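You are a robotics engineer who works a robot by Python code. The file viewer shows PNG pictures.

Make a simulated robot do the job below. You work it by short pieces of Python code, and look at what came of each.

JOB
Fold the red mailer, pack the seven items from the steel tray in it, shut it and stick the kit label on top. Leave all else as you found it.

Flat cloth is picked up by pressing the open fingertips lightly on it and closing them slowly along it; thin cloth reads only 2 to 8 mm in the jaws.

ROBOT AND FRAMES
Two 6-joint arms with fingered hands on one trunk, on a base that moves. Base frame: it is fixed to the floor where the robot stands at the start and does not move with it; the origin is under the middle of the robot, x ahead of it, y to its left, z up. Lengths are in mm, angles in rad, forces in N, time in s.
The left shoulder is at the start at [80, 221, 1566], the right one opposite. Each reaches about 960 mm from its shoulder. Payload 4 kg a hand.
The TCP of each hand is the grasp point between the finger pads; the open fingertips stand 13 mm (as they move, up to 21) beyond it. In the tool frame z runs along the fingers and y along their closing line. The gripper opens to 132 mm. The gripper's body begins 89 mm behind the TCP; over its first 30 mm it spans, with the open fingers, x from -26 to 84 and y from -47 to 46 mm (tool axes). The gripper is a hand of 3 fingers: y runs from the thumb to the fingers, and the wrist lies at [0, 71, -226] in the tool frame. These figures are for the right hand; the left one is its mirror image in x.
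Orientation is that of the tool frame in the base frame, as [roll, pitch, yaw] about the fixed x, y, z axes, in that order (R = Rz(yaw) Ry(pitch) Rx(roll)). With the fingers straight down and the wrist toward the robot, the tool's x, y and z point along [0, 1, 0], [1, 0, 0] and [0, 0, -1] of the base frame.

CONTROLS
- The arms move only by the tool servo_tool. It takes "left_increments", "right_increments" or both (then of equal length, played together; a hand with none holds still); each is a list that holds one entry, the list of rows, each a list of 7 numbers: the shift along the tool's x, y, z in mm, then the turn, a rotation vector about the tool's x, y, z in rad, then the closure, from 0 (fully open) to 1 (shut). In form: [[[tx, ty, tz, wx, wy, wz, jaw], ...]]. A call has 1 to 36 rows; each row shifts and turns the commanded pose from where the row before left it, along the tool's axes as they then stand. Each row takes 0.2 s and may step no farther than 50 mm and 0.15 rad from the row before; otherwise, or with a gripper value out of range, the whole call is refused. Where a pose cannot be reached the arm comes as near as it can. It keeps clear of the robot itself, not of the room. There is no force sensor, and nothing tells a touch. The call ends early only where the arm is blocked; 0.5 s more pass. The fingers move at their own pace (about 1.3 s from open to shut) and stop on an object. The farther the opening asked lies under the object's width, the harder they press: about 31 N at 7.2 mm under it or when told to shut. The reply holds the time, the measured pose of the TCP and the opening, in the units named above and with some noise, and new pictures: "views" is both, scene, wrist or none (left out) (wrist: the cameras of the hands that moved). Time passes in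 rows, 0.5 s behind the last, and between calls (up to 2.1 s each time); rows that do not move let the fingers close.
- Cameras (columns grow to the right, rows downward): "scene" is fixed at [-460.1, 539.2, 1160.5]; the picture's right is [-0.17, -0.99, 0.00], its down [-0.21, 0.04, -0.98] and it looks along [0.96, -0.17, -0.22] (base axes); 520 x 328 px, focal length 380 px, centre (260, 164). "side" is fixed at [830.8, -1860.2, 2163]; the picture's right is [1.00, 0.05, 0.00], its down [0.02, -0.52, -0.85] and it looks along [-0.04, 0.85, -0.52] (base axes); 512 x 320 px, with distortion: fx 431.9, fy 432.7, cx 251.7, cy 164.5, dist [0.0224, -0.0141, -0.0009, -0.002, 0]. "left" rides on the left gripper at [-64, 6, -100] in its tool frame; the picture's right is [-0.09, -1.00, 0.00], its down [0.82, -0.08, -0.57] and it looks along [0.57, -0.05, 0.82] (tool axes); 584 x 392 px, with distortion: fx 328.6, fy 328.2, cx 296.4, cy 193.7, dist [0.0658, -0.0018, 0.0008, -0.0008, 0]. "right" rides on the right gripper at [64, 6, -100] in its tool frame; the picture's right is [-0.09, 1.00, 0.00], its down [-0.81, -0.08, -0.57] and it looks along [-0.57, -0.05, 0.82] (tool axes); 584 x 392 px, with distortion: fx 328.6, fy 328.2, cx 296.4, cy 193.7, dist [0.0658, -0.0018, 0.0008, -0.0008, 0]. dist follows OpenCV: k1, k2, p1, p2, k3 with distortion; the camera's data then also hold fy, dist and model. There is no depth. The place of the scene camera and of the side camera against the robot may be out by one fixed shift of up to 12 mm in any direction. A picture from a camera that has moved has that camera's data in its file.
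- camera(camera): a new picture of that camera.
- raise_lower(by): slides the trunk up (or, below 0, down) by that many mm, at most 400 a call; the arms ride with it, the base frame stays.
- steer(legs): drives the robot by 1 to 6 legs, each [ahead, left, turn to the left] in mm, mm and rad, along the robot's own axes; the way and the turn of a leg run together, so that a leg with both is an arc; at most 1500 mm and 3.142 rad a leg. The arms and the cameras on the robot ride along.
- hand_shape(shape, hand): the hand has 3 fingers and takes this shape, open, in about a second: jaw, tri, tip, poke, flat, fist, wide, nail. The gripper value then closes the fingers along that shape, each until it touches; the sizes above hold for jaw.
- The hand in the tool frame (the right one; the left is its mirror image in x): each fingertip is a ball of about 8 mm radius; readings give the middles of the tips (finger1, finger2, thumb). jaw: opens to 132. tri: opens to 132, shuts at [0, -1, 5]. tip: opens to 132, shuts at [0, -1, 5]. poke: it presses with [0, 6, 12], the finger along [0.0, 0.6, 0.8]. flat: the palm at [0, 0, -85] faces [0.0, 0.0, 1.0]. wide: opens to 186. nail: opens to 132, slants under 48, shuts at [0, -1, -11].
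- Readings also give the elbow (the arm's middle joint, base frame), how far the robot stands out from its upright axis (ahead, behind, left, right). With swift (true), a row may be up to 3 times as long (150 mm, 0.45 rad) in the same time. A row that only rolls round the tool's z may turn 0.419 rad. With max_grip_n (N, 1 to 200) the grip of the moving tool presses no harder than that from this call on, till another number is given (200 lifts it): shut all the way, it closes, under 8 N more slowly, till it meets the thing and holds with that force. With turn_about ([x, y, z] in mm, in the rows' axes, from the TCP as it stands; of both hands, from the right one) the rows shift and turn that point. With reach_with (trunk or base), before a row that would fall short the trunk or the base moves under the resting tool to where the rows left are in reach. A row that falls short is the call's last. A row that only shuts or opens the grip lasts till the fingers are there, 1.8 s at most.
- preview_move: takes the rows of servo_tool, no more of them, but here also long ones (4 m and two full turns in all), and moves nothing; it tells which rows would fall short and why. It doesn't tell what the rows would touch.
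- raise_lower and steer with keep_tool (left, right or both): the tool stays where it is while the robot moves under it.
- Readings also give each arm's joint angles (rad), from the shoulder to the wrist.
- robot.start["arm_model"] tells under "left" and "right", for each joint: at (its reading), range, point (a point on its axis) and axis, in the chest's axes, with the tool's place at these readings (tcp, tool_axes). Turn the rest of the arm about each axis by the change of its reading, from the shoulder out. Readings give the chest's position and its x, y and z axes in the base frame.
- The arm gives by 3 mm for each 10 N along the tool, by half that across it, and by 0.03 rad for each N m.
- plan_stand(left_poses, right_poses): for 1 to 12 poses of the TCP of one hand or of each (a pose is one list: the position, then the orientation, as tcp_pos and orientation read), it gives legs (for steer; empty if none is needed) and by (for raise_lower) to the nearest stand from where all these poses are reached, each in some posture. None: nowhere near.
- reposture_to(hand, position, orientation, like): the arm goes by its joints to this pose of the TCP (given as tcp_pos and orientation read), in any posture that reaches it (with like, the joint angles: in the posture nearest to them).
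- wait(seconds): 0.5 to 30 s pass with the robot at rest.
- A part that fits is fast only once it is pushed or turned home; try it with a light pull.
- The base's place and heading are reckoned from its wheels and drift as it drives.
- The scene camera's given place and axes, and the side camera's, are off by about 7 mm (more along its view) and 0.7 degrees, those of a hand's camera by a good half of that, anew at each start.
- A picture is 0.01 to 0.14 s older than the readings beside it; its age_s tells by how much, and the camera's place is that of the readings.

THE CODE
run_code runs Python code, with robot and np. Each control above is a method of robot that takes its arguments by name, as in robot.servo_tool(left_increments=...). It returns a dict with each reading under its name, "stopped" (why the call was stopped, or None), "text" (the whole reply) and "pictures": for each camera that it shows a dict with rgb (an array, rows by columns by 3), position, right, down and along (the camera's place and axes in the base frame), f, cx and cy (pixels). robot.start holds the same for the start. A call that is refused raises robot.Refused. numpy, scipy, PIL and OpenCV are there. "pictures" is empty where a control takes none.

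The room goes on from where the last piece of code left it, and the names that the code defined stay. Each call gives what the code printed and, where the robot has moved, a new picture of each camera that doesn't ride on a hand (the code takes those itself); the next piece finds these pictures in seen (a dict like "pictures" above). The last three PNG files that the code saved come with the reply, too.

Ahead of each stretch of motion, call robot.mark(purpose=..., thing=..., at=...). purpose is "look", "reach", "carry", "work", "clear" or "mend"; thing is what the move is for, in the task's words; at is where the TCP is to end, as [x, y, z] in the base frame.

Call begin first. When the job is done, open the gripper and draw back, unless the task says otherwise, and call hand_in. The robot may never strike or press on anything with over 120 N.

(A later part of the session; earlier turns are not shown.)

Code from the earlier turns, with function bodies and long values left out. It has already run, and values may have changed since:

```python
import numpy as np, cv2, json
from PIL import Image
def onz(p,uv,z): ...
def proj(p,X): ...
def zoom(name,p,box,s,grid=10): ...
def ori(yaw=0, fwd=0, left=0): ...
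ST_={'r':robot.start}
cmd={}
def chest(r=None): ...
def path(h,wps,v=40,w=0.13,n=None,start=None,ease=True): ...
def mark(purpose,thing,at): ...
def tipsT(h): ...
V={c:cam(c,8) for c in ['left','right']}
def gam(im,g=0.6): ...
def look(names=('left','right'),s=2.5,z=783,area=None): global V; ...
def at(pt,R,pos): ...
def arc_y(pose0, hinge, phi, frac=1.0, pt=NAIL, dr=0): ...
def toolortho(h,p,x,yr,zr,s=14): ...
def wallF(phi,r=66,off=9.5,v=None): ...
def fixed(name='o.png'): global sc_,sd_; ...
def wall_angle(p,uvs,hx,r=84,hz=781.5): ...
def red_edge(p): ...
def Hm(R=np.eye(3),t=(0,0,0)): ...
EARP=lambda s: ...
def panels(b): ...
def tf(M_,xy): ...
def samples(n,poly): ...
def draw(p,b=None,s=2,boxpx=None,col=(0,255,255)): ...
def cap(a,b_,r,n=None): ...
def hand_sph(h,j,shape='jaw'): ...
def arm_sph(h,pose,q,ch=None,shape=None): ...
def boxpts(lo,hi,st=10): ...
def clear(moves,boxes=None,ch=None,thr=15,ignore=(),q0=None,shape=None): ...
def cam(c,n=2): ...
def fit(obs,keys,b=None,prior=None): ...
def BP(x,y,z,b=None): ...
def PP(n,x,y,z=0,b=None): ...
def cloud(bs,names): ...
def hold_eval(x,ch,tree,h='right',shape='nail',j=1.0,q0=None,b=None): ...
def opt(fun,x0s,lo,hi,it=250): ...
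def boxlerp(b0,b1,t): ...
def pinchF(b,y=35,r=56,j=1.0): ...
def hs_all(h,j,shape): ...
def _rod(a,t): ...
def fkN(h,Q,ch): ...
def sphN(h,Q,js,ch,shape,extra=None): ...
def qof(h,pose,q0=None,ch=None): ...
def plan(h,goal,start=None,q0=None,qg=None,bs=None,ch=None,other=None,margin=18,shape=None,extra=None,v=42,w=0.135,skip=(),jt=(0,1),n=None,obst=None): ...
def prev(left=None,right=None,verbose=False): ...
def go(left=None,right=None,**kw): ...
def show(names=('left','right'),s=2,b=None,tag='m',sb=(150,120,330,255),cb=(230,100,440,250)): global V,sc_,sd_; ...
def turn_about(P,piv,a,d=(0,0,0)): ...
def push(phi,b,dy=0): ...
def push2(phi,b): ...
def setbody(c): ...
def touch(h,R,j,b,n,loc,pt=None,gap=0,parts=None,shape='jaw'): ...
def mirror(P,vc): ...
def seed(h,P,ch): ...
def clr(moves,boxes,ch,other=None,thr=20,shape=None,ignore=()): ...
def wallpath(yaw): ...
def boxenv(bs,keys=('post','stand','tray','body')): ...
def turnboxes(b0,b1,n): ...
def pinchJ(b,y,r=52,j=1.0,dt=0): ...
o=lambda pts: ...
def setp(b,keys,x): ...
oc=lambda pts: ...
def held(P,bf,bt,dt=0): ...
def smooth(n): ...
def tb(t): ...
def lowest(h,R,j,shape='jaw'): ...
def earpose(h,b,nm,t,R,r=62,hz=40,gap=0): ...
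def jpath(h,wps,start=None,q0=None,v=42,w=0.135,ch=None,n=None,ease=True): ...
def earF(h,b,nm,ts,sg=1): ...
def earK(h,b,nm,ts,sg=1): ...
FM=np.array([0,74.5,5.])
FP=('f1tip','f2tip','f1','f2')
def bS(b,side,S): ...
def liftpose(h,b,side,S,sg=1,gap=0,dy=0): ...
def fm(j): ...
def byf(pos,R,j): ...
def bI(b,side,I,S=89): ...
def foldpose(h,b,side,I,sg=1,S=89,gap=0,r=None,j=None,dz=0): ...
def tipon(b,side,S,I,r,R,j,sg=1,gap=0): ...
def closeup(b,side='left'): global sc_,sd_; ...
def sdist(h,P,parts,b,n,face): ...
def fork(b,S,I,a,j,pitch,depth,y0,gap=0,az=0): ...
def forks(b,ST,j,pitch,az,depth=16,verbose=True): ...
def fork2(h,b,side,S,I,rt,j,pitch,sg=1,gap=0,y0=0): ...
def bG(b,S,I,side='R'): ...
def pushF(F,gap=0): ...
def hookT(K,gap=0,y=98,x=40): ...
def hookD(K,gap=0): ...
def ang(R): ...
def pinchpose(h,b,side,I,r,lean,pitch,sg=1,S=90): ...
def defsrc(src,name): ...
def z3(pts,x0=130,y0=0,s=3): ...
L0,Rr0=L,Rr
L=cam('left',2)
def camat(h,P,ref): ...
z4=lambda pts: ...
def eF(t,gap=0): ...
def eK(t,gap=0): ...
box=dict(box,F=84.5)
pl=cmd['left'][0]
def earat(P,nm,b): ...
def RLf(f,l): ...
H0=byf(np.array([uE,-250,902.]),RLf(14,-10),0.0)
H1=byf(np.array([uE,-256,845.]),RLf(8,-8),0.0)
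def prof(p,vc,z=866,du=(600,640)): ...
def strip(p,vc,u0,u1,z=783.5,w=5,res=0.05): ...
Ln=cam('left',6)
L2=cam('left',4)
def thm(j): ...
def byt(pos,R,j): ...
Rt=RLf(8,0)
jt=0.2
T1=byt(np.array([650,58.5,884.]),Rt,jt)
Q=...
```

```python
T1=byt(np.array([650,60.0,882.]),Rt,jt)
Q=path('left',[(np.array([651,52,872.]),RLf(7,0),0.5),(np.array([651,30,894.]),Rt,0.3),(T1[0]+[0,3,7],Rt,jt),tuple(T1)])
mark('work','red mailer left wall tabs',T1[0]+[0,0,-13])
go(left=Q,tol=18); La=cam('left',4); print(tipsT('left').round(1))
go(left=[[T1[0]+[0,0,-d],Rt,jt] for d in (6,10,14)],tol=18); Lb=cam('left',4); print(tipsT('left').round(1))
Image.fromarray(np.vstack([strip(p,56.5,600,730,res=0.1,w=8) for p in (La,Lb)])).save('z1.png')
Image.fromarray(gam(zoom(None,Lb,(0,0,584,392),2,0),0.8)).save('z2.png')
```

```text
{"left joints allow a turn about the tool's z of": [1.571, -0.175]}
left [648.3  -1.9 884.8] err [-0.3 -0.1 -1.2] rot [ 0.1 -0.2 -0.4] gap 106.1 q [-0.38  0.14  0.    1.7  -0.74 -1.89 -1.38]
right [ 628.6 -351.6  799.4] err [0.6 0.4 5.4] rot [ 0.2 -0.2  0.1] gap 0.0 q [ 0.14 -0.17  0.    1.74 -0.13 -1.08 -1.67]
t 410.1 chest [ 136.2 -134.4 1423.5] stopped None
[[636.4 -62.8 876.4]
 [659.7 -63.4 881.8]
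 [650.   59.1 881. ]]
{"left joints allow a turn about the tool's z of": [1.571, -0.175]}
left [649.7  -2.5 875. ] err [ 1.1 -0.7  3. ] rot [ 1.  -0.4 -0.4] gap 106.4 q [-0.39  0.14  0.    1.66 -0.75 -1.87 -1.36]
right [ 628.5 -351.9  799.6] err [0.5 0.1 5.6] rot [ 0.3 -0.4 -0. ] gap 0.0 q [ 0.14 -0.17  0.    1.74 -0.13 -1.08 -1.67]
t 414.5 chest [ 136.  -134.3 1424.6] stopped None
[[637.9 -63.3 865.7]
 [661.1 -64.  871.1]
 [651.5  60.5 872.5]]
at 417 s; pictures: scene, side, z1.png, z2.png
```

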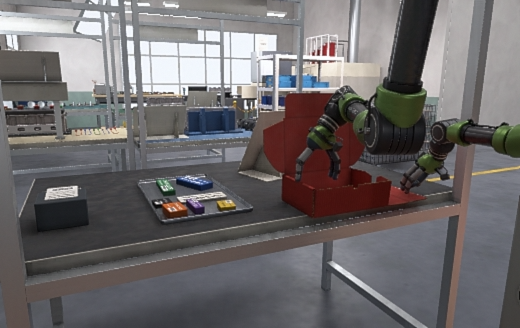

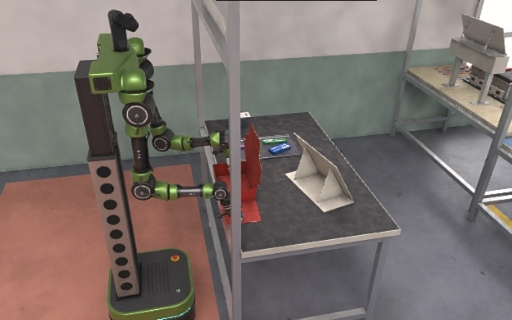

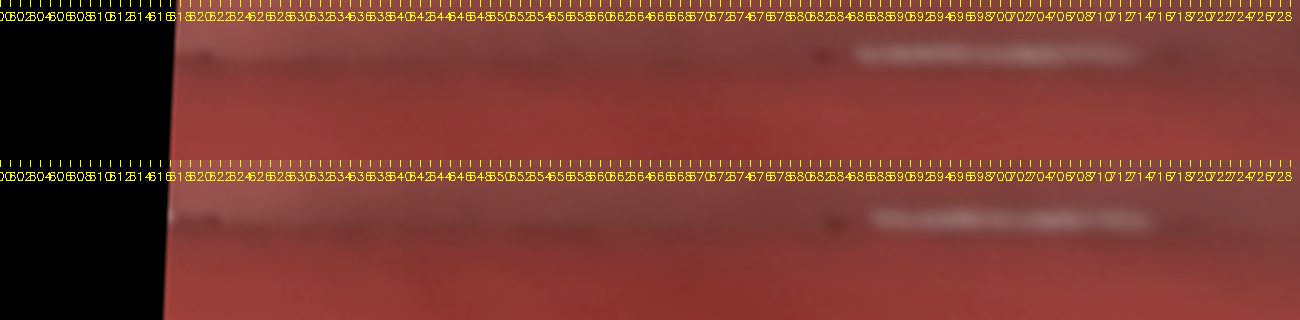

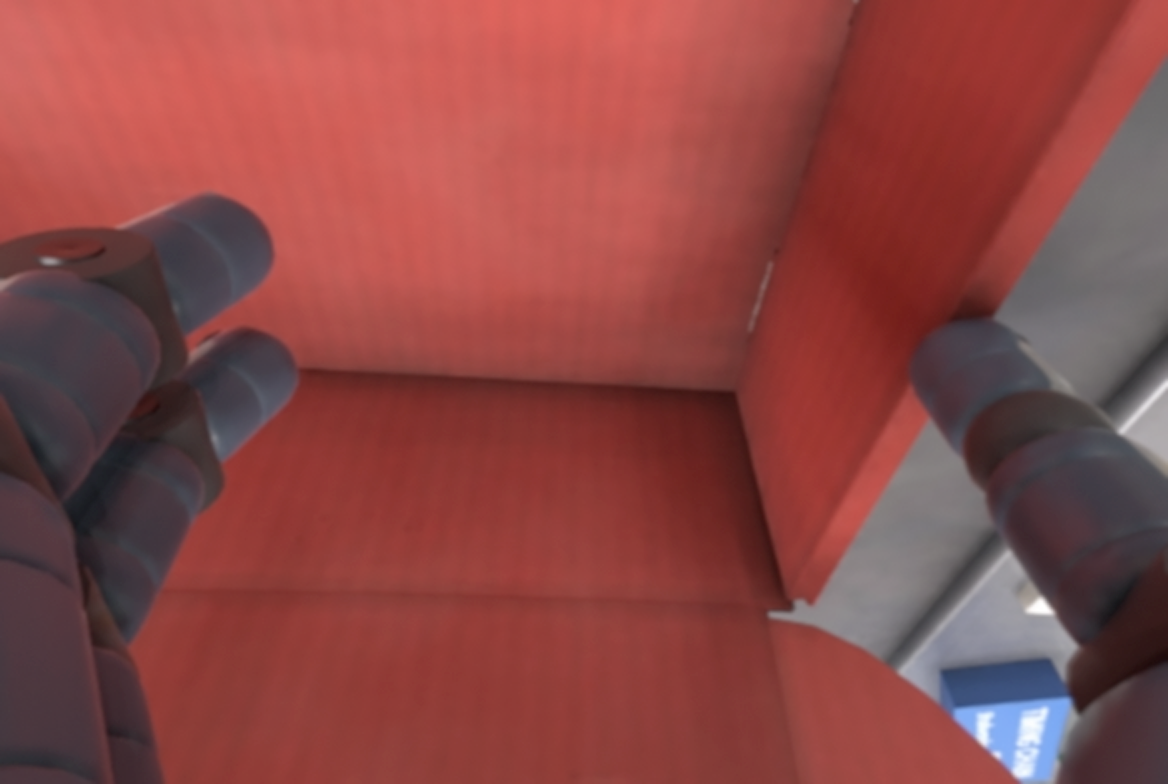

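```python
go(left=[[T1[0]+[0,-1,-d],Rt,jt] for d in (18,21)],tol=20); Lc=cam('left',4); print(tipsT('left').round(1),ST_['r']['left_fingertips'])
Image.fromarray(np.vstack([strip(p,56.5,600,730,res=0.1,w=8) for p in (La,Lb,Lc)])).save('z1.png')
Image.fromarray(np.hstack([gam(zoom(None,p,(350,100,500,220),5,0),0.7) for p in (Lb,Lc)])).save('z2.png')
```

```text
{"left joints allow a turn about the tool's z of": [1.571, -0.175]}
left [649.1  -3.2 874.1] err [ 0.5 -0.4  9.1] rot [ 2.1 -0.7 -0.3] gap 106.9 q [-0.39  0.14  0.    1.65 -0.77 -1.87 -1.35]
right [ 628.4 -352.3  799.7] err [ 0.4 -0.3  5.7] rot [ 0.2 -0.4  0.1] gap 0.0 q [ 0.14 -0.17  0.    1.73 -0.13 -1.08 -1.67]
t 420.5 chest [ 134.1 -135.9 1423. ] stopped None
[[637.4 -63.9 863.6]
 [660.6 -64.6 869.2]
 [650.8  59.7 872.8]] [[-11.7, 61.2, 6.6], [12.1, 61.3, 4.6], [0.0, -62.9, 3.6]]
at 423 s; pictures: scene, side, z1.png, z2.png
```

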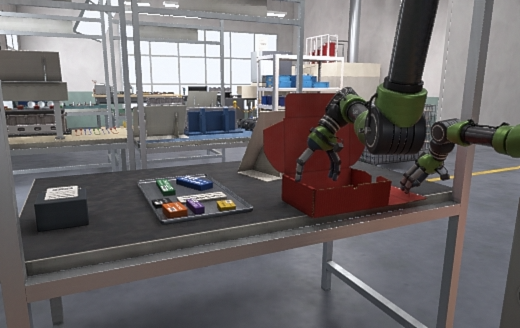

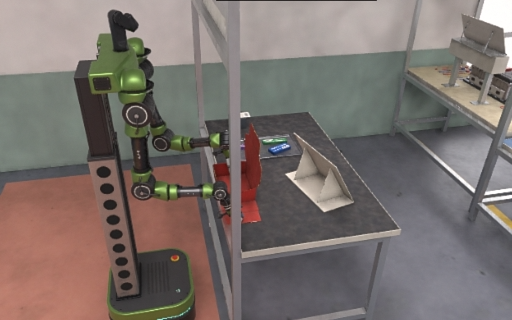

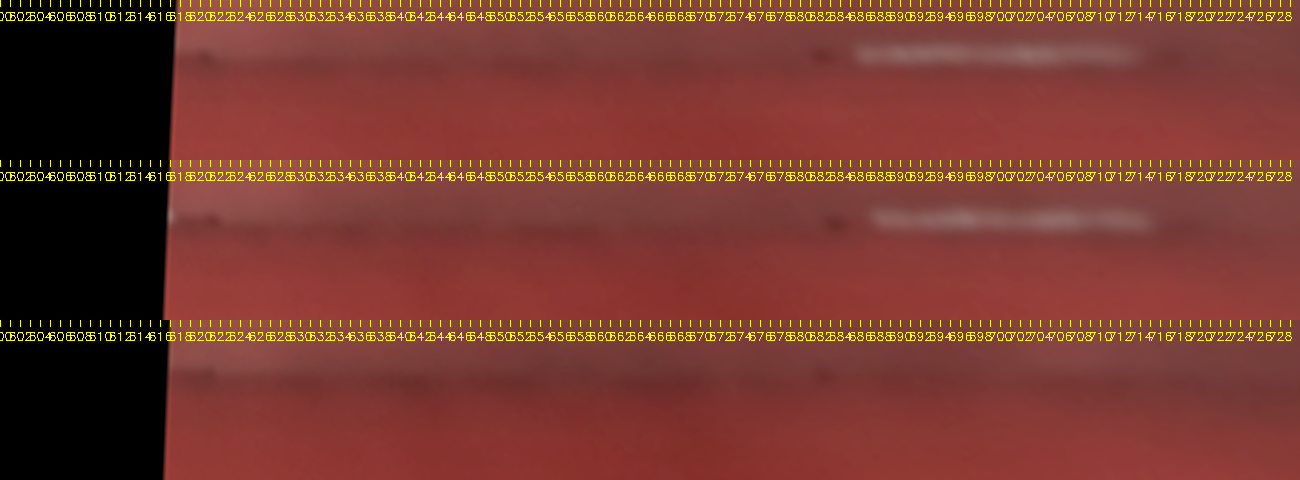

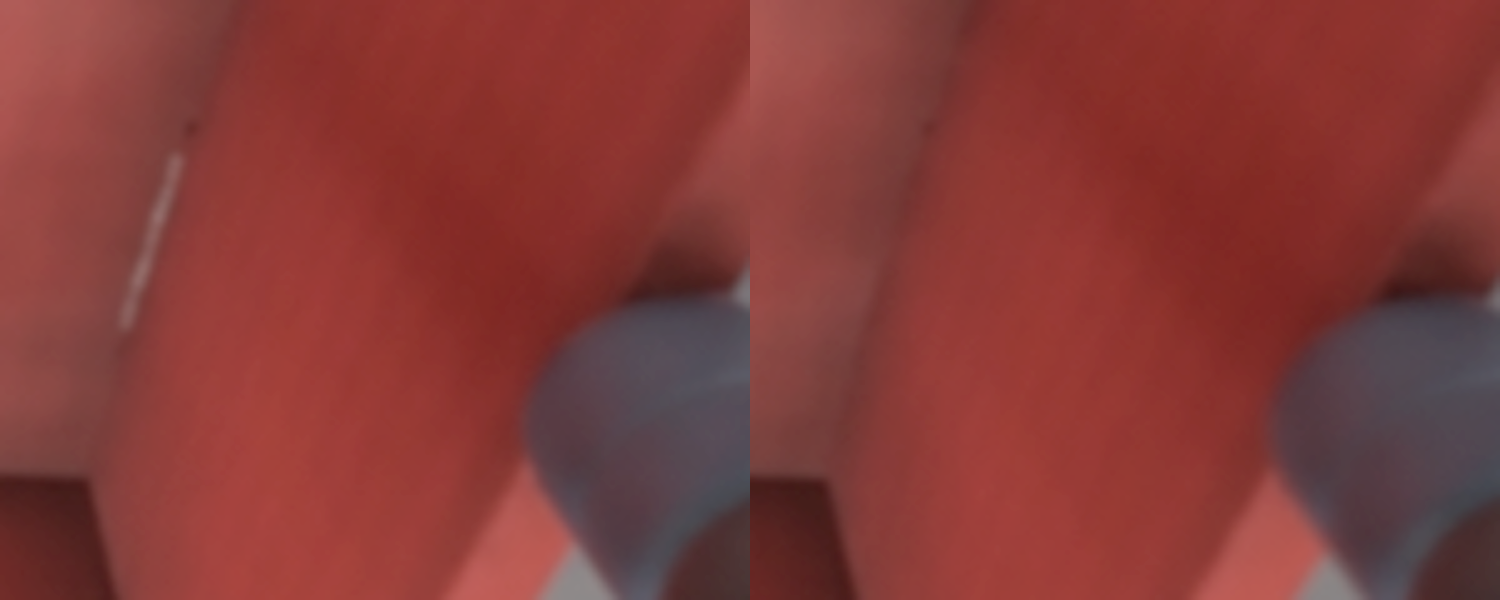

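```python
C1=path('left',[(T1[0]+[0,-3,6],Rt,jt),(T1[0]+[-2,-45,22],RLf(12,-5),0.1),(np.array([646,-120,916.]),RLf(14,-9),0.0),tuple(H0),tuple(H1)])
clr(dict(left=C1),[box],chest(),other=dict(right=cmd['right']),thr=16); print(len(C1),[P[0].round(0).tolist() for P in C1])
mark('reach','red mailer right ears',H1[0])
go(left=C1[:3],tol=20); Ld=cam('left',4)
Image.fromarray(np.vstack([strip(p,56.5,580,730,res=0.1,w=8) for p in (La,Ld)])).save('z1.png')
Image.fromarray(gam(zoom(None,Ld,(0,0,584,392),2,0),0.8)).save('z2.png')
```

```text
r.f1tip-IL -3@0 | r.thtip-IL 2@7 | r.th-IL 4@0 | r.th-table 5@7 | r.f2tip-IL 8@7 | l.thtip-sR 9@0 | l.thtip-IR 9@0 | l.thtip-SR 11@0 | l.f1-FL 13@7 | l.f1tip-FL 14@7 | r.f1-IL 14@7 | r.f1-table 14@0 | l.f2tip-KL 15@7
{'left': ('miss 0.0 margin 0.04', [-0.65, 0.35, 0.0, 1.29, -0.54, -1.86, -0.98]), 'right': ('miss 0.0 margin 0.86', [0.14, -0.16, 0.0, 1.7, -0.14, -1.07, -1.66])}
8 [[649.0, -4.0, 886.0], [647.0, -28.0, 904.0], [646.0, -67.0, 911.0], [646.0, -105.0, 916.0], [646.0, -144.0, 912.0], [646.0, -176.0, 894.0], [647.0, -181.0, 862.0], [647.0, -182.0, 840.0]]
{"left joints allow a turn about the tool's z of": [1.745, 0.0]}
left [645.7 -67.  911.6] err [-0.6  0.3  0.2] rot [ 0.1  0.  -0. ] gap 122.3 q [-0.48  0.15  0.    1.77 -0.67 -1.95 -1.26]
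right [ 628.6 -352.   799.4] err [0.6 0.  5.4] rot [ 0.2 -0.1  0.2] gap 0.0 q [ 0.14 -0.17  0.    1.74 -0.13 -1.08 -1.67]
t 425.5 chest [ 137.5 -134.1 1422.7] stopped None
at 428 s; pictures: scene, side, z1.png, z2.png
```

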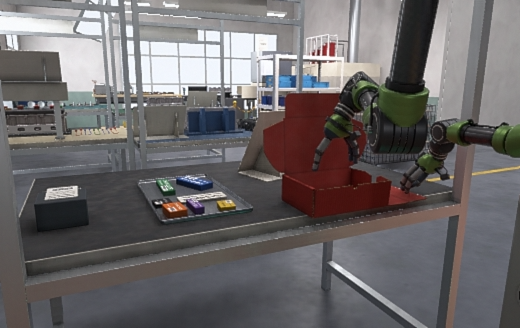

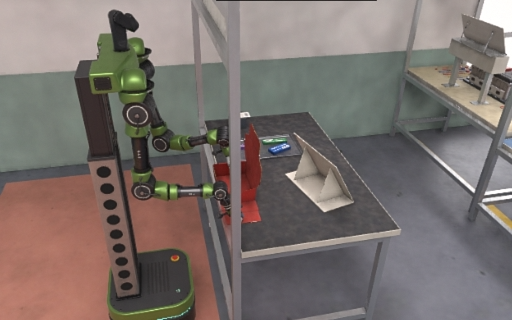

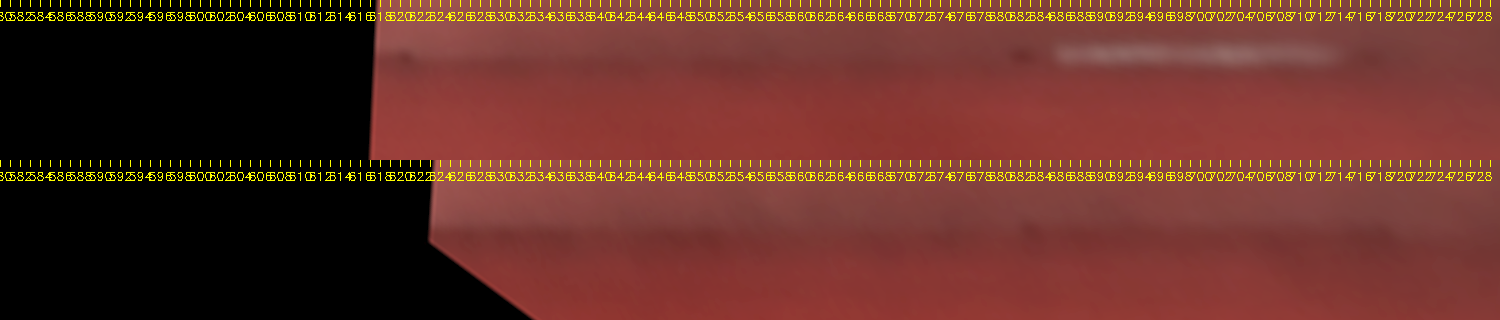

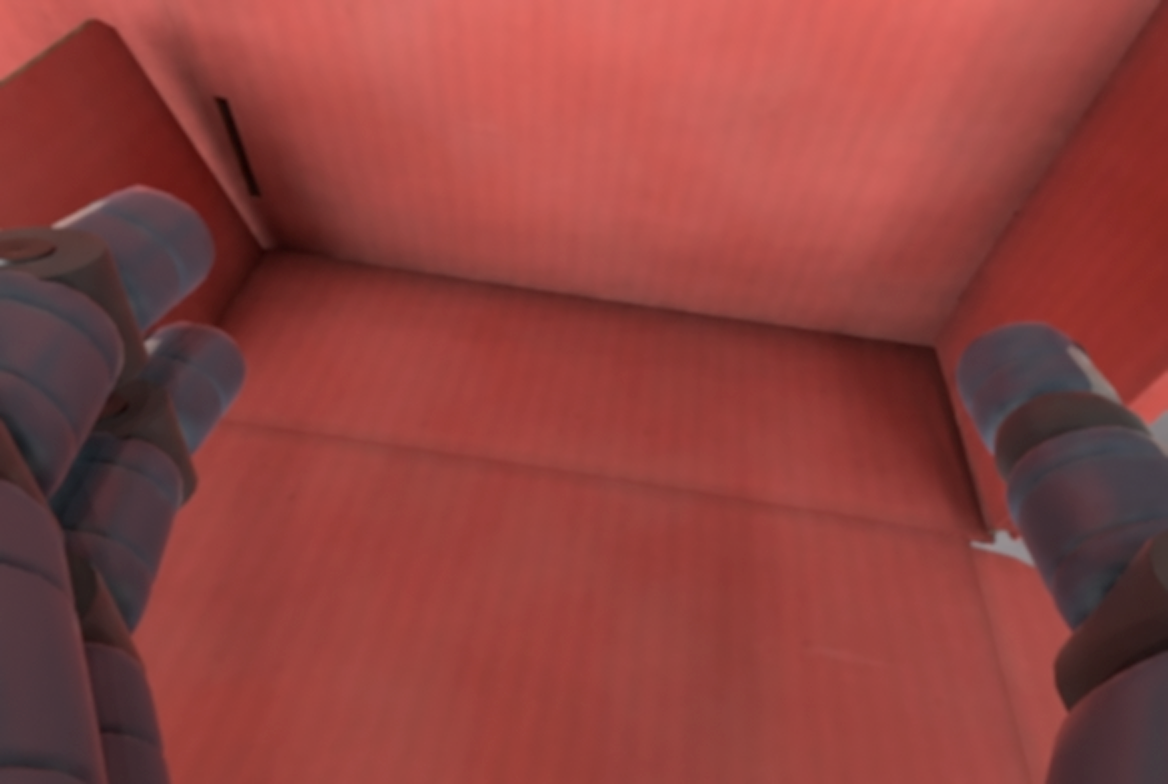

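```python
go(left=C1[3:],tol=18)
box=dict(box,KL=80,FL=77)
show(('left','right'),b=box,sb=(150,110,330,245),cb=(240,100,450,250))
```

```text
{"left joints allow a turn about the tool's z of": [1.92, -0.349]}
left [ 644.5 -183.8  842.2] err [-2.3 -2.3  2.7] rot [ 0.  -0.3 -0.1] gap 131.4 q [-0.66  0.33  0.    1.33 -0.54 -1.88 -0.97]
right [ 628.5 -352.4  799.7] err [ 0.5 -0.4  5.7] rot [ 0.2 -0.1  0.2] gap 0.0 q [ 0.14 -0.17  0.    1.74 -0.13 -1.08 -1.67]
t 432.4 chest [ 136.  -135.4 1424.5] stopped None
at 439 s; pictures: scene, side, m1.png, m2.png
```

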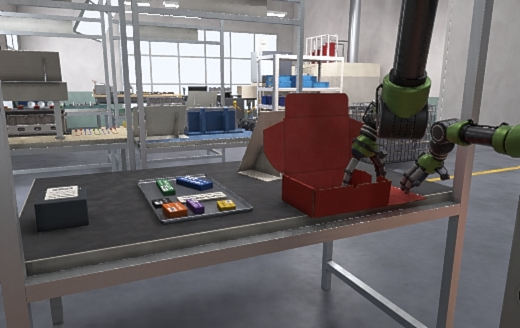

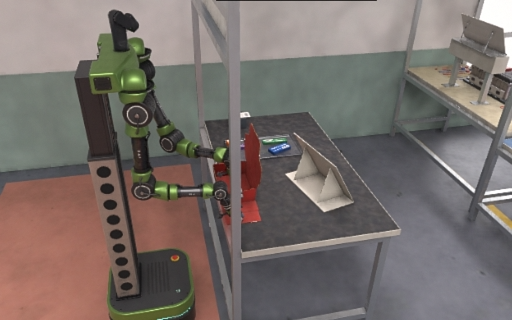

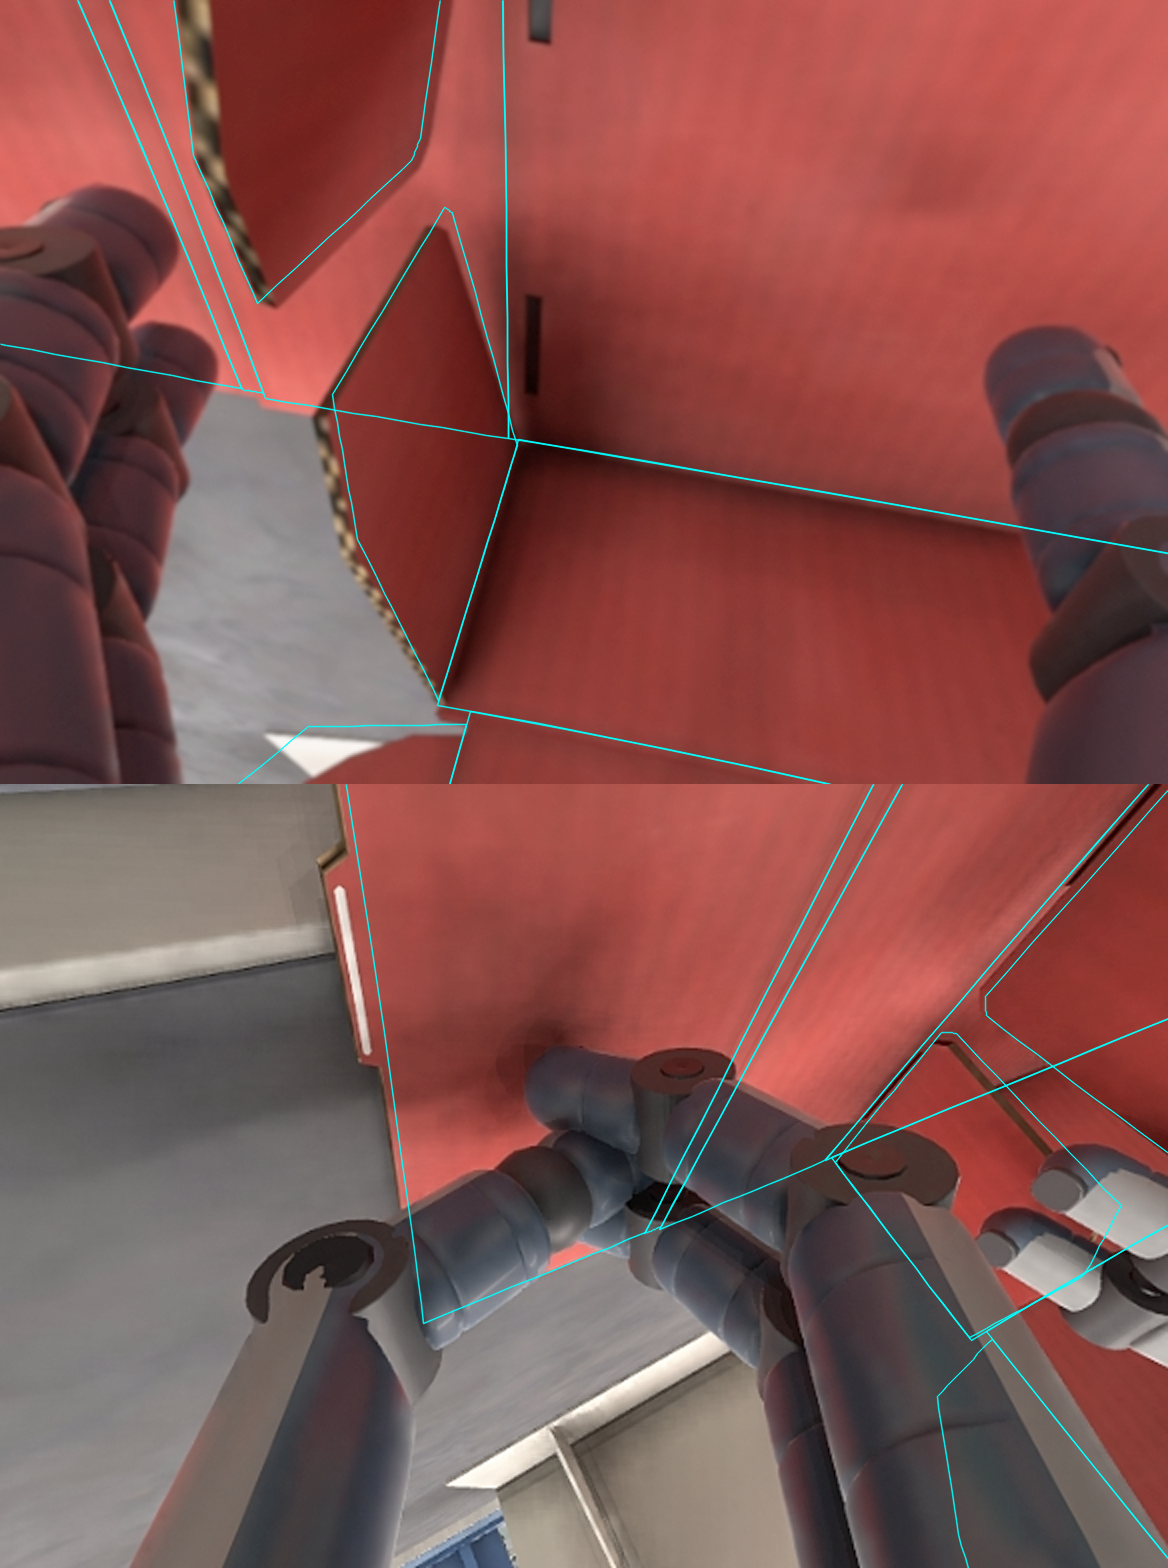

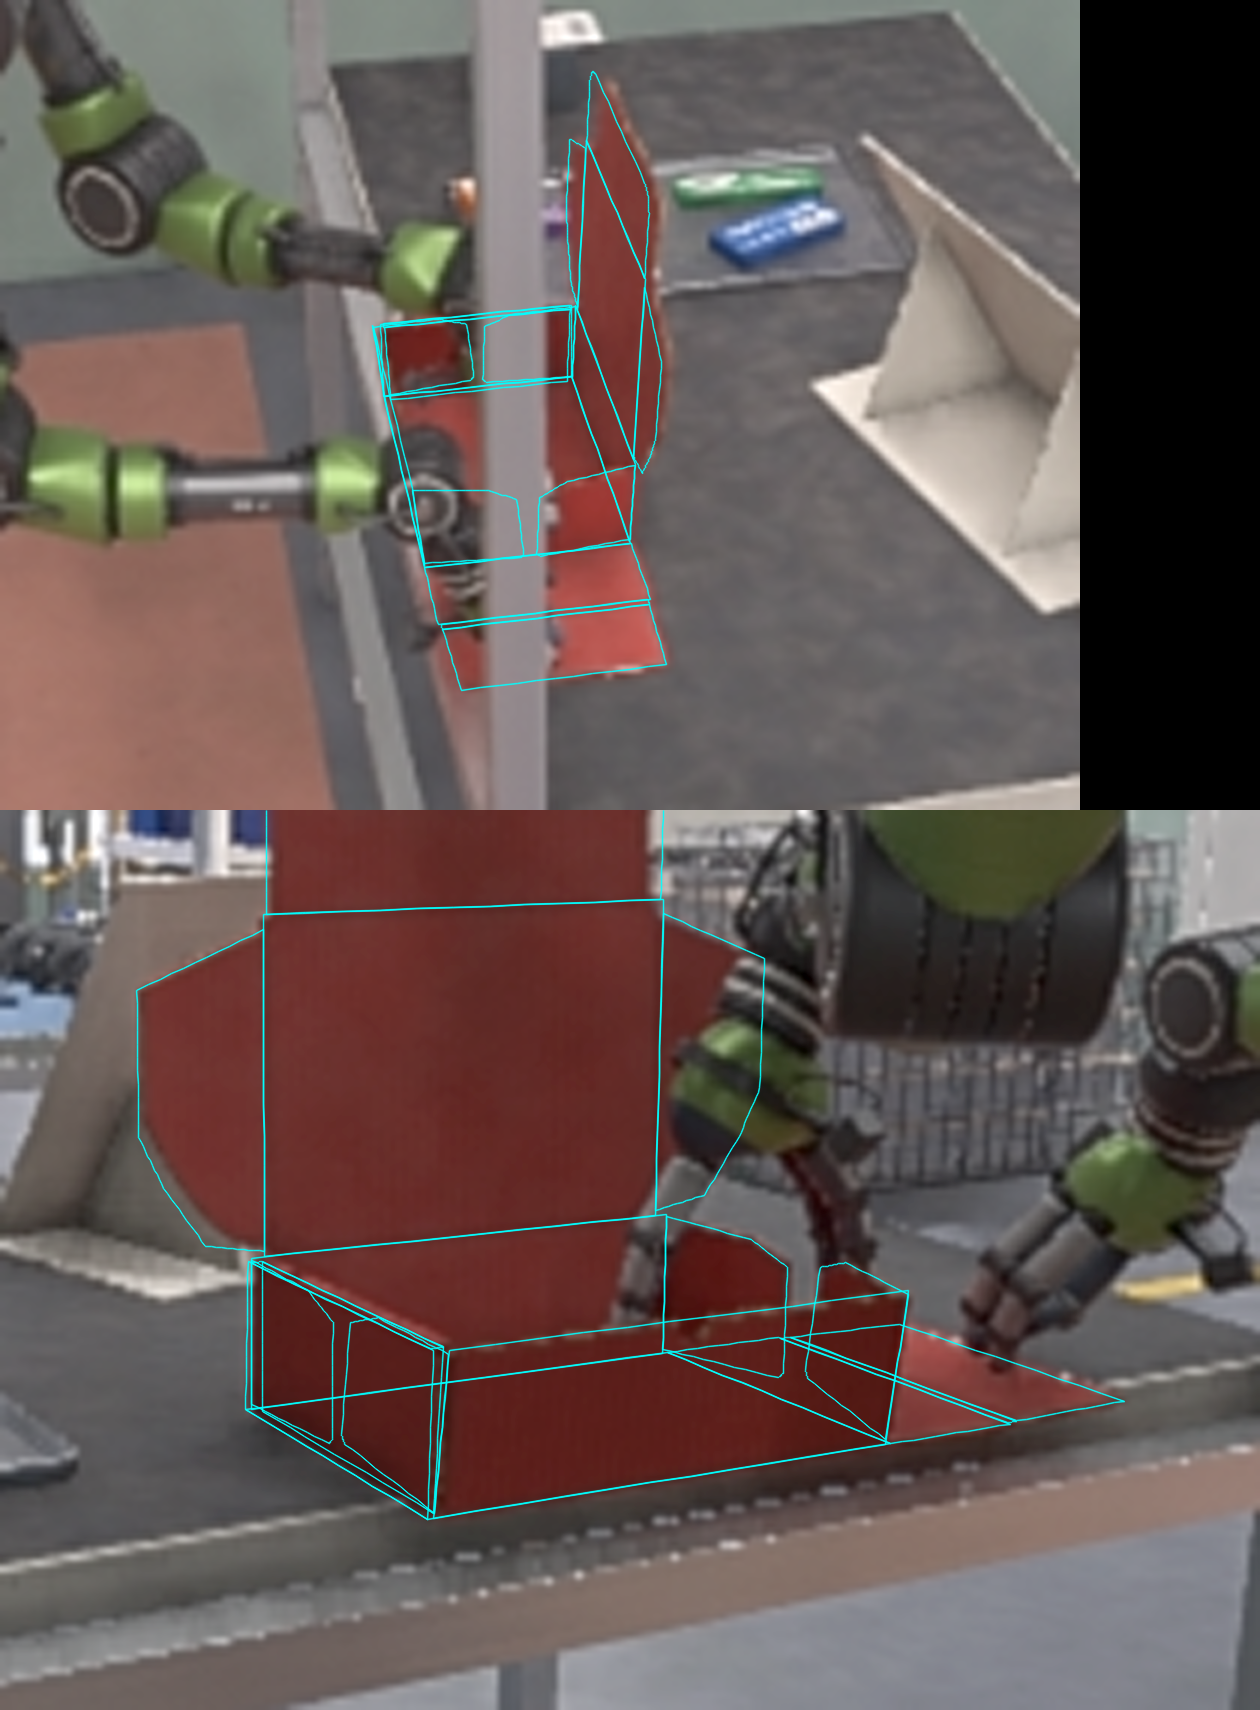

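```python
L=V['left']
obs=[(L,2,'FL',[(88.5,-66,0)],[(270,303)]),(L,2,'FL',[(88.5,-6,1)],[(422,160)]),(L,2,'FL',[(63,-77.5,0)],[(207,152)]),
     (L,2,'KL',[(88.5,66,0)],[(321,410)]),(L,2,'KL',[(88.5,6,0)],[(435,226)]),(L,2,'KL',[(63,77.5,0)],[(346,545)]),
     (L,2,'base',[(31,132.8,1.5)],[(540,42)]),(L,2,'base',[(-31,132.8,1.5)],[(534,296)]),(L,2,'base',[(-67,132.8,1.5)],[(532,394)])]
bq=fit(obs,['u','v','a','F','K','FL','KL'],box)
for t in (None,100):
    bb=bq if t is None else dict(bq,FL=t,KL=t); print(PP('FL',88.5,-66,0,bb).round(1),PP('KL',88.5,66,0,bb).round(1))
print(tipsT('left').round(1))
```

```text
{'u': 651.9, 'v': -73.1, 'a': -181.6, 'F': 83.8, 'K': 86.4, 'FL': 77.0, 'KL': 77.7} rms px 1.39
[ 633.9 -228.5  856.2] [ 657.6 -228.1  852.6]
[ 635.8 -193.3  856.3] [ 657.9 -193.9  852.6]
[[ 632.  -257.7  845.8]
 [ 655.5 -257.7  849.4]
 [ 646.3 -110.2  828.3]]
at 439 s; pictures: none, as the robot has not moved
```

```python
box=dict(box,c=np.array([650.5,-73.8,781.3]),a=-181.1,F=84.5,K=86.8)
offL=np.array([2.3,2.3,-2.7])
H3=byf(np.array([649,-213.5,812.]),RLf(4,-8),0.0); th=H3[0]+H3[1]@thm(0); H3[0]=H3[0]+[0,0,791.5-th[2]]+offL
H2=byf(np.array([649,-238,826.])+offL,RLf(5,-8),0.0)
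Q=path('left',[tuple(H2),(H3[0]+[0,0,4],H3[1],0.0)],v=20)+[[H3[0]+[0,0,-1],H3[1],0.0],[H3[0]+[0,0,-5],H3[1],0.0]]
mark('work','red mailer right ears',Q[-1][0])
go(left=Q,tol=18); print(tipsT('left').round(1))
box=dict(box,KL=103,FL=106)
show(('left','right'),b=box,sb=(150,110,330,245),cb=(240,100,450,250))
```

```text
{"left joints allow a turn about the tool's z of": [1.745, -0.698]}
left [ 651.7 -138.5  802.8] err [-0.2 -1.8  4.6] rot [ 0.9 -0.4 -0.1] gap 131.3 q [-0.56  0.32  0.    1.23 -0.53 -1.79 -1.04]
right [ 628.6 -352.5  799.5] err [ 0.6 -0.5  5.5] rot [ 0.4 -0.3  0.2] gap 0.0 q [ 0.14 -0.17  0.    1.74 -0.13 -1.08 -1.67]
t 441.6 chest [ 134.8 -135.  1424. ] stopped None
[[ 638.9 -212.3  806.1]
 [ 662.6 -212.6  808.1]
 [ 653.2  -64.7  790. ]]
at 448 s; pictures: scene, side, m1.png, m2.png
```

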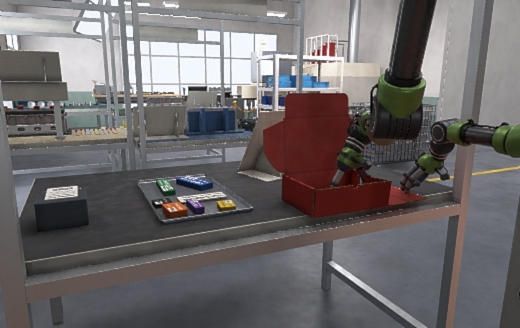

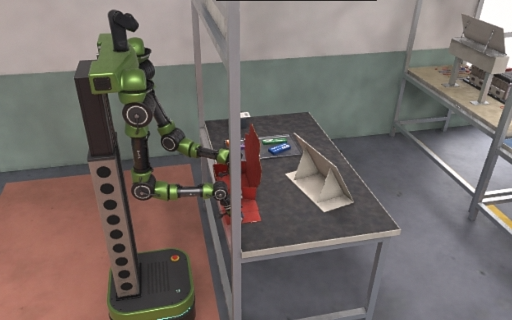

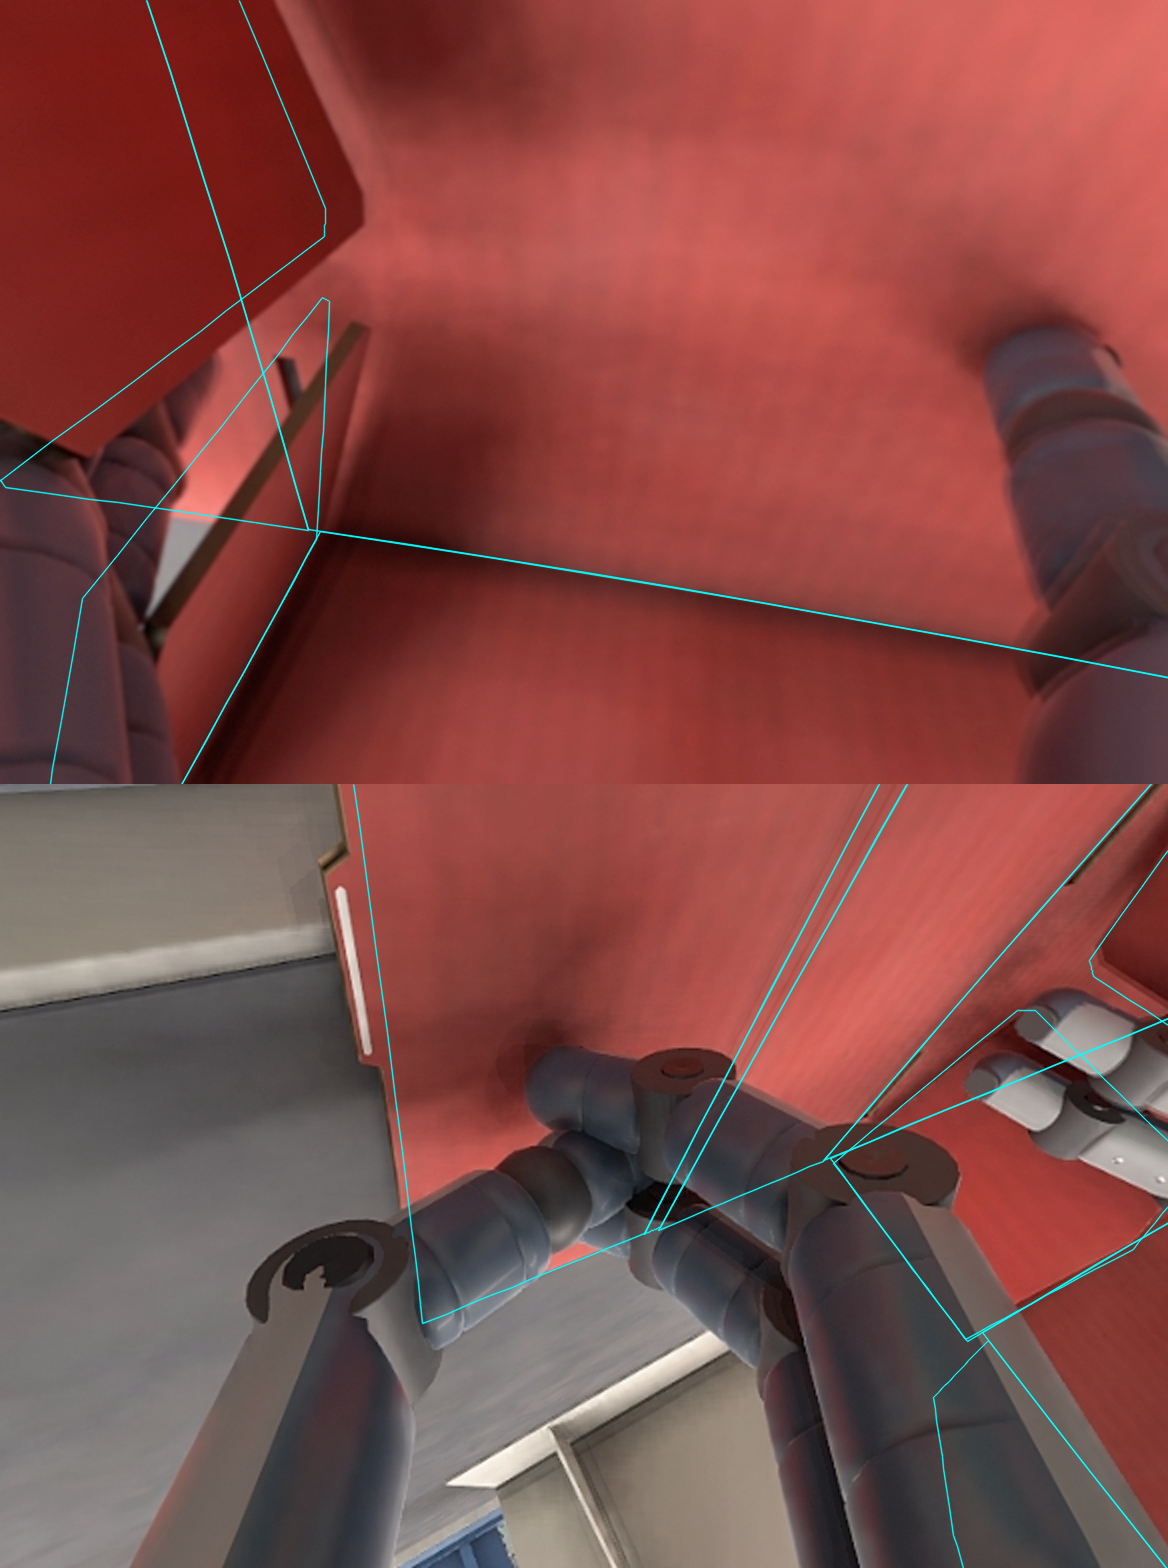

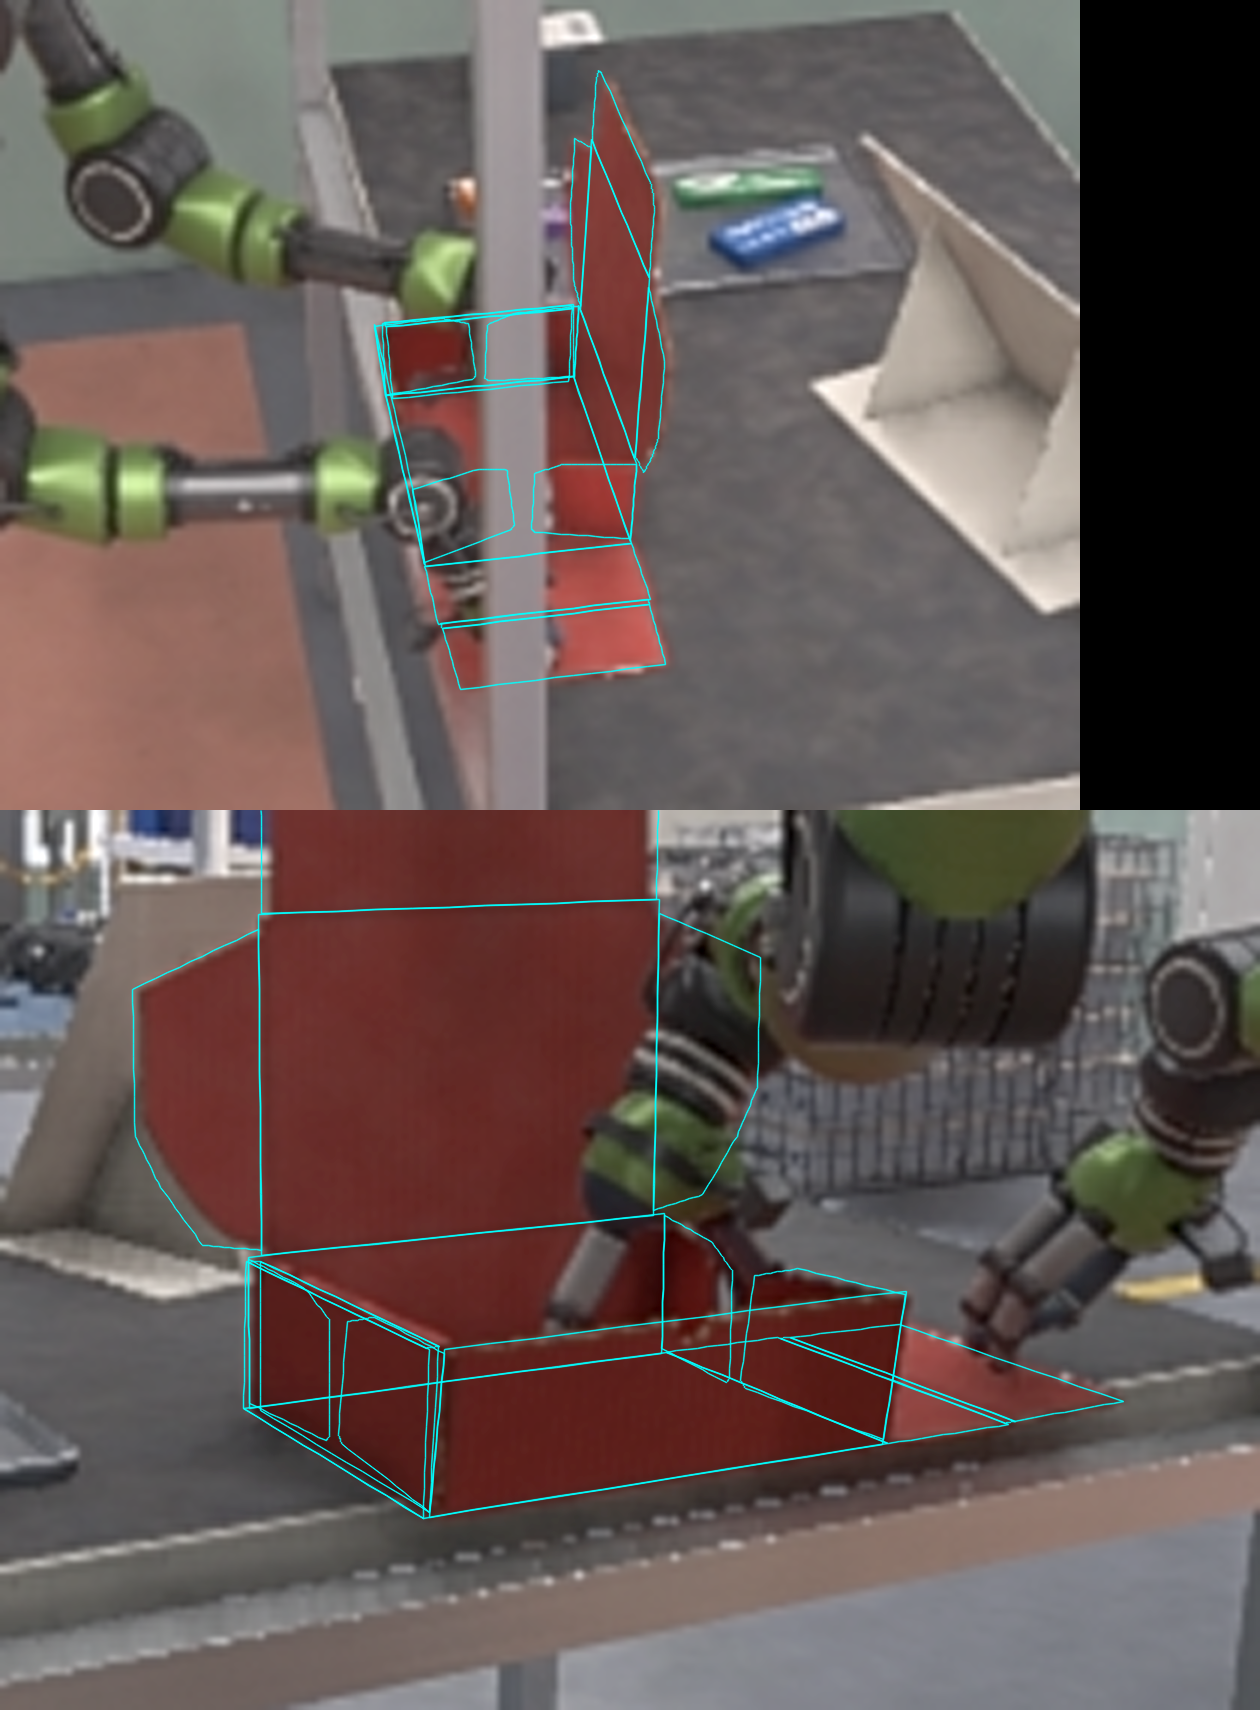

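```python
bR=dict(box,c=np.array([649.3,-74.5,782.]),a=-180.8,FL=110,KL=110)
pT=cmd['left'][0]+cmd['left'][1]@thm(0)     # commanded thumb point
def Lroll(l,dz=0): return byt(pT+[0,np.radians(-(l+8))*8,dz],RLf(4,l),0.0)
Ls=[0,6,13,22,32,43,54,65,75,83]
LQ=[liftpose('right',bR,'L',S,sg=-1,gap=0.5) for S in Ls]
LL=[Lroll(np.interp(S,[0,30,65],[-8,-8,-16]),-2) for S in Ls]
K0=liftpose('right',bR,'L',0,sg=-1,gap=4)
print('hook fingers',(K0[0]+K0[1]@fm(0)).round(1))
f0=K0[0]+K0[1]@fm(0)
A=path('right',[(np.array([612,-352,822.]),ori(108,28,29),0.95),(np.array([570,-340,845.]),ori(125,48,16),0.6),tuple(byf(f0+[-42,-6,26],ori(150,66,3),0.1)),tuple(byf(f0+[-36,0,2],K0[1],0.0)),tuple(K0)])
print(len(A)); clr(dict(right=A),[bR],chest(),other=dict(left=cmd['left']),thr=18,ignore=('FL','KL'))
clr(dict(right=LQ,left=LL),[dict(bR,SL=S) for S in Ls],chest(),thr=18,ignore=('FL','KL'))
for P in A+LQ: print(P[0].round(0),ang(P[1]),round(P[2],2))
```

```text
hook fingers [ 560.5 -274.8  760. ]
15
l.thtip-base -5@14 | r.f1tip-bar 0@14 | r.f2tip-SL 5@14 | r.f2-SL 5@14 | r.f1-bar 6@14 | r.f2tip-bar 10@14 | l.f1tip-base 12@0 | l.th-base 12@0 | r.f1tip-IL 12@0 | r.thtip-IL 12@0 | l.f1tip-SL 13@14 | l.f2tip-base 14@0 | l.f2tip-SL 14@0 | l.th-table 14@14 | r.f1-SL 14@14 | r.f1tip-SL 15@14 | r.f2-bar 15@14 | r.th-IL 15@0 | r.f1tip-sL 17@14 | r.f1-sL 17@14 | r.th-table 17@0
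{'right': ('miss 0.0 margin 0.57', [-0.53, -0.39, 0.0, 1.37, -2.29, -1.17, -0.3]), 'left': ('miss 0.0 margin 0.24', [-0.55, 0.33, 0.0, 1.19, -0.51, -1.76, -1.04])}
l.thtip-base -6@6 | r.f2-SL 1@6 | r.f2-sL 1@7 | r.f2-IL 1@7 | r.f2tip-SL 2@1 | r.f1-SL 3@9 | r.f2tip-sL 3@9 | r.f2tip-IL 3@9 | l.f1tip-SL 4@9 | r.f1tip-SL 4@9 | r.f1tip-bar 4@0 | l.f2tip-SL 5@9 | r.f1-sL 7@9 | l.f1tip-base 10@0 | l.th-base 10@9 | r.f1tip-sL 10@9 | r.f1-bar 10@0 | l.f1-SL 11@9 | l.th-table 11@5 | r.f1-IL 11@9 | l.f2tip-base 12@0 | l.f2-SL 12@9 | r.f2tip-bar 13@0 | r.f1-F 15@9 | r.f1tip-IL 16@9 | r.f1tip-F 17@9
{'right': ('miss 0.0 margin 0.58', [-0.47, -0.4, 0.0, 1.89, -0.96, -1.28, -0.58]), 'left': ('miss 0.0 margin 0.25', [-0.49, 0.28, 0.0, 1.31, -0.4, -1.72, -1.1])}
[ 620. -352.  809.] [106.4  24.7  30.6] 0.98
[ 608. -352.  825.] [109.4  29.5  27.8] 0.92
[ 597. -350.  833.] [113.1  33.5  24.8] 0.85
[ 588. -348.  839.] [116.6  37.6  22. ] 0.77
[ 580. -345.  843.] [120.2  41.9  19.3] 0.7
[ 573. -341.  845.] [123.7  46.3  16.9] 0.63
[ 566. -338.  845.] [127.5  49.8  14.3] 0.55
[ 558. -335.  845.] [131.6  52.7  11.6] 0.46
[ 551. -332.  844.] [135.8  55.8   9.1] 0.37
[ 545. -328.  843.] [140.   58.9   6.9] 0.29
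[ 540. -324.  842.] [144.5  62.1   4.9] 0.2
[ 538. -319.  840.] [149.2  65.4   3.2] 0.11
[ 540. -309.  832.] [153.6  68.4   1.1] 0.04
[ 555. -305.  826.] [156.  70.  -0.] 0.0
[ 579. -305.  826.] [156.  70.  -0.] 0.0
[ 579. -305.  829.] [156.  70.  -0.] 0.0
[ 582. -311.  831.] [153.   68.8   0.4] 0.0
[ 586. -319.  830.] [148.8  67.4   1. ] 0.0
[ 586. -333.  829.] [138.4  65.5   1.6] 0.0
[ 584. -344.  828.] [126.8  63.1   2.4] 0.0
[ 579. -349.  827.] [114.   60.5   3.2] 0.0
[ 573. -344.  827.] [101.3  57.9   3.9] 0.0
[ 570. -332.  829.] [92.  54.7  4.6] 0.0
[ 575. -319.  836.] [92.  50.5  5.2] 0.0
[ 579. -307.  840.] [92.  47.1  5.7] 0.0
at 448 s; pictures: none, as the robot has not moved
```

```python
def liftR(S,gap=0,b=None,j=0.0):
    bb=dict(b or bR,SL=S); R=ori(np.interp(S,[0,12,62],[166,153,92]),np.interp(S,[0,20,62,88],[70,66,56,45]),np.interp(S,[0,40,88],[0,3,6]))
    return touch('right',R,j,bb,'SL',(62,-np.interp(S,[0,15,62,88],[86,80,76,64])),pt=FM,gap=gap,parts=FP)
K0=liftR(0,4); f0=K0[0]+K0[1]@fm(0)
A=path('right',[(np.array([612,-352,822.]),ori(110,28,29),0.95),(np.array([570,-340,845.]),ori(130,48,16),0.6),tuple(byf(f0+[-42,-6,26],ori(158,66,3),0.1)),tuple(byf(f0+[-36,0,2],K0[1],0.0))],w=0.14)
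clr(dict(right=A+[K0]),[bR],chest(),other=dict(left=cmd['left']),thr=14,ignore=('FL','KL'))
mark('reach','red mailer right wall',K0[0])
go(right=A,left=[Lroll(-8,-2)],tol=18); print(tipsT('right').round(1),(f0).round(1))
show(('right',),b=bR,sb=(150,110,330,245),cb=(290,120,500,270))
```

```text
l.thtip-base -5@14 | r.f1tip-bar 4@14 | r.f2tip-SL 5@14 | r.f2-SL 6@14 | r.f1-bar 10@14 | r.f2tip-bar 10@14 | r.f1tip-SL 11@14 | r.f1tip-IL 11@0 | r.f1-SL 11@14 | l.f1tip-base 12@0 | l.th-base 12@0 | r.thtip-IL 12@0 | l.f1tip-SL 13@14 | r.f1tip-sL 13@14
{'right': ('miss 0.0 margin 0.46', [-0.54, -0.39, 0.0, 1.38, -2.4, -1.13, -0.39]), 'left': ('miss 0.0 margin 0.24', [-0.55, 0.33, 0.0, 1.19, -0.51, -1.76, -1.04])}
{"left joints allow a turn about the tool's z of": [1.745, -0.698], "right joints allow a turn about the tool's z of": [5.411, -0.524]}
left [ 651.  -137.1  802.3] err [-1.  -0.3  6.1] rot [ 1.4 -0.3  0.2] gap 130.9 q [-0.56  0.32  0.    1.23 -0.54 -1.79 -1.04]
right [ 544.3 -294.7  832.8] err [-0.3 -1.9 -1. ] rot [0.2 0.1 0.5] gap 130.1 q [-0.7  -0.47  0.    1.44 -2.28 -1.24 -0.48]
t 452.4 chest [ 136.2 -136.8 1423.7] stopped None
[[ 524.  -289.4  761.5]
 [ 525.6 -265.9  767.4]
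 [ 572.5 -312.8  898.8]] [ 560.5 -274.8  762.1]
at 452 s; pictures: scene, side, m1.png, m2.png
```

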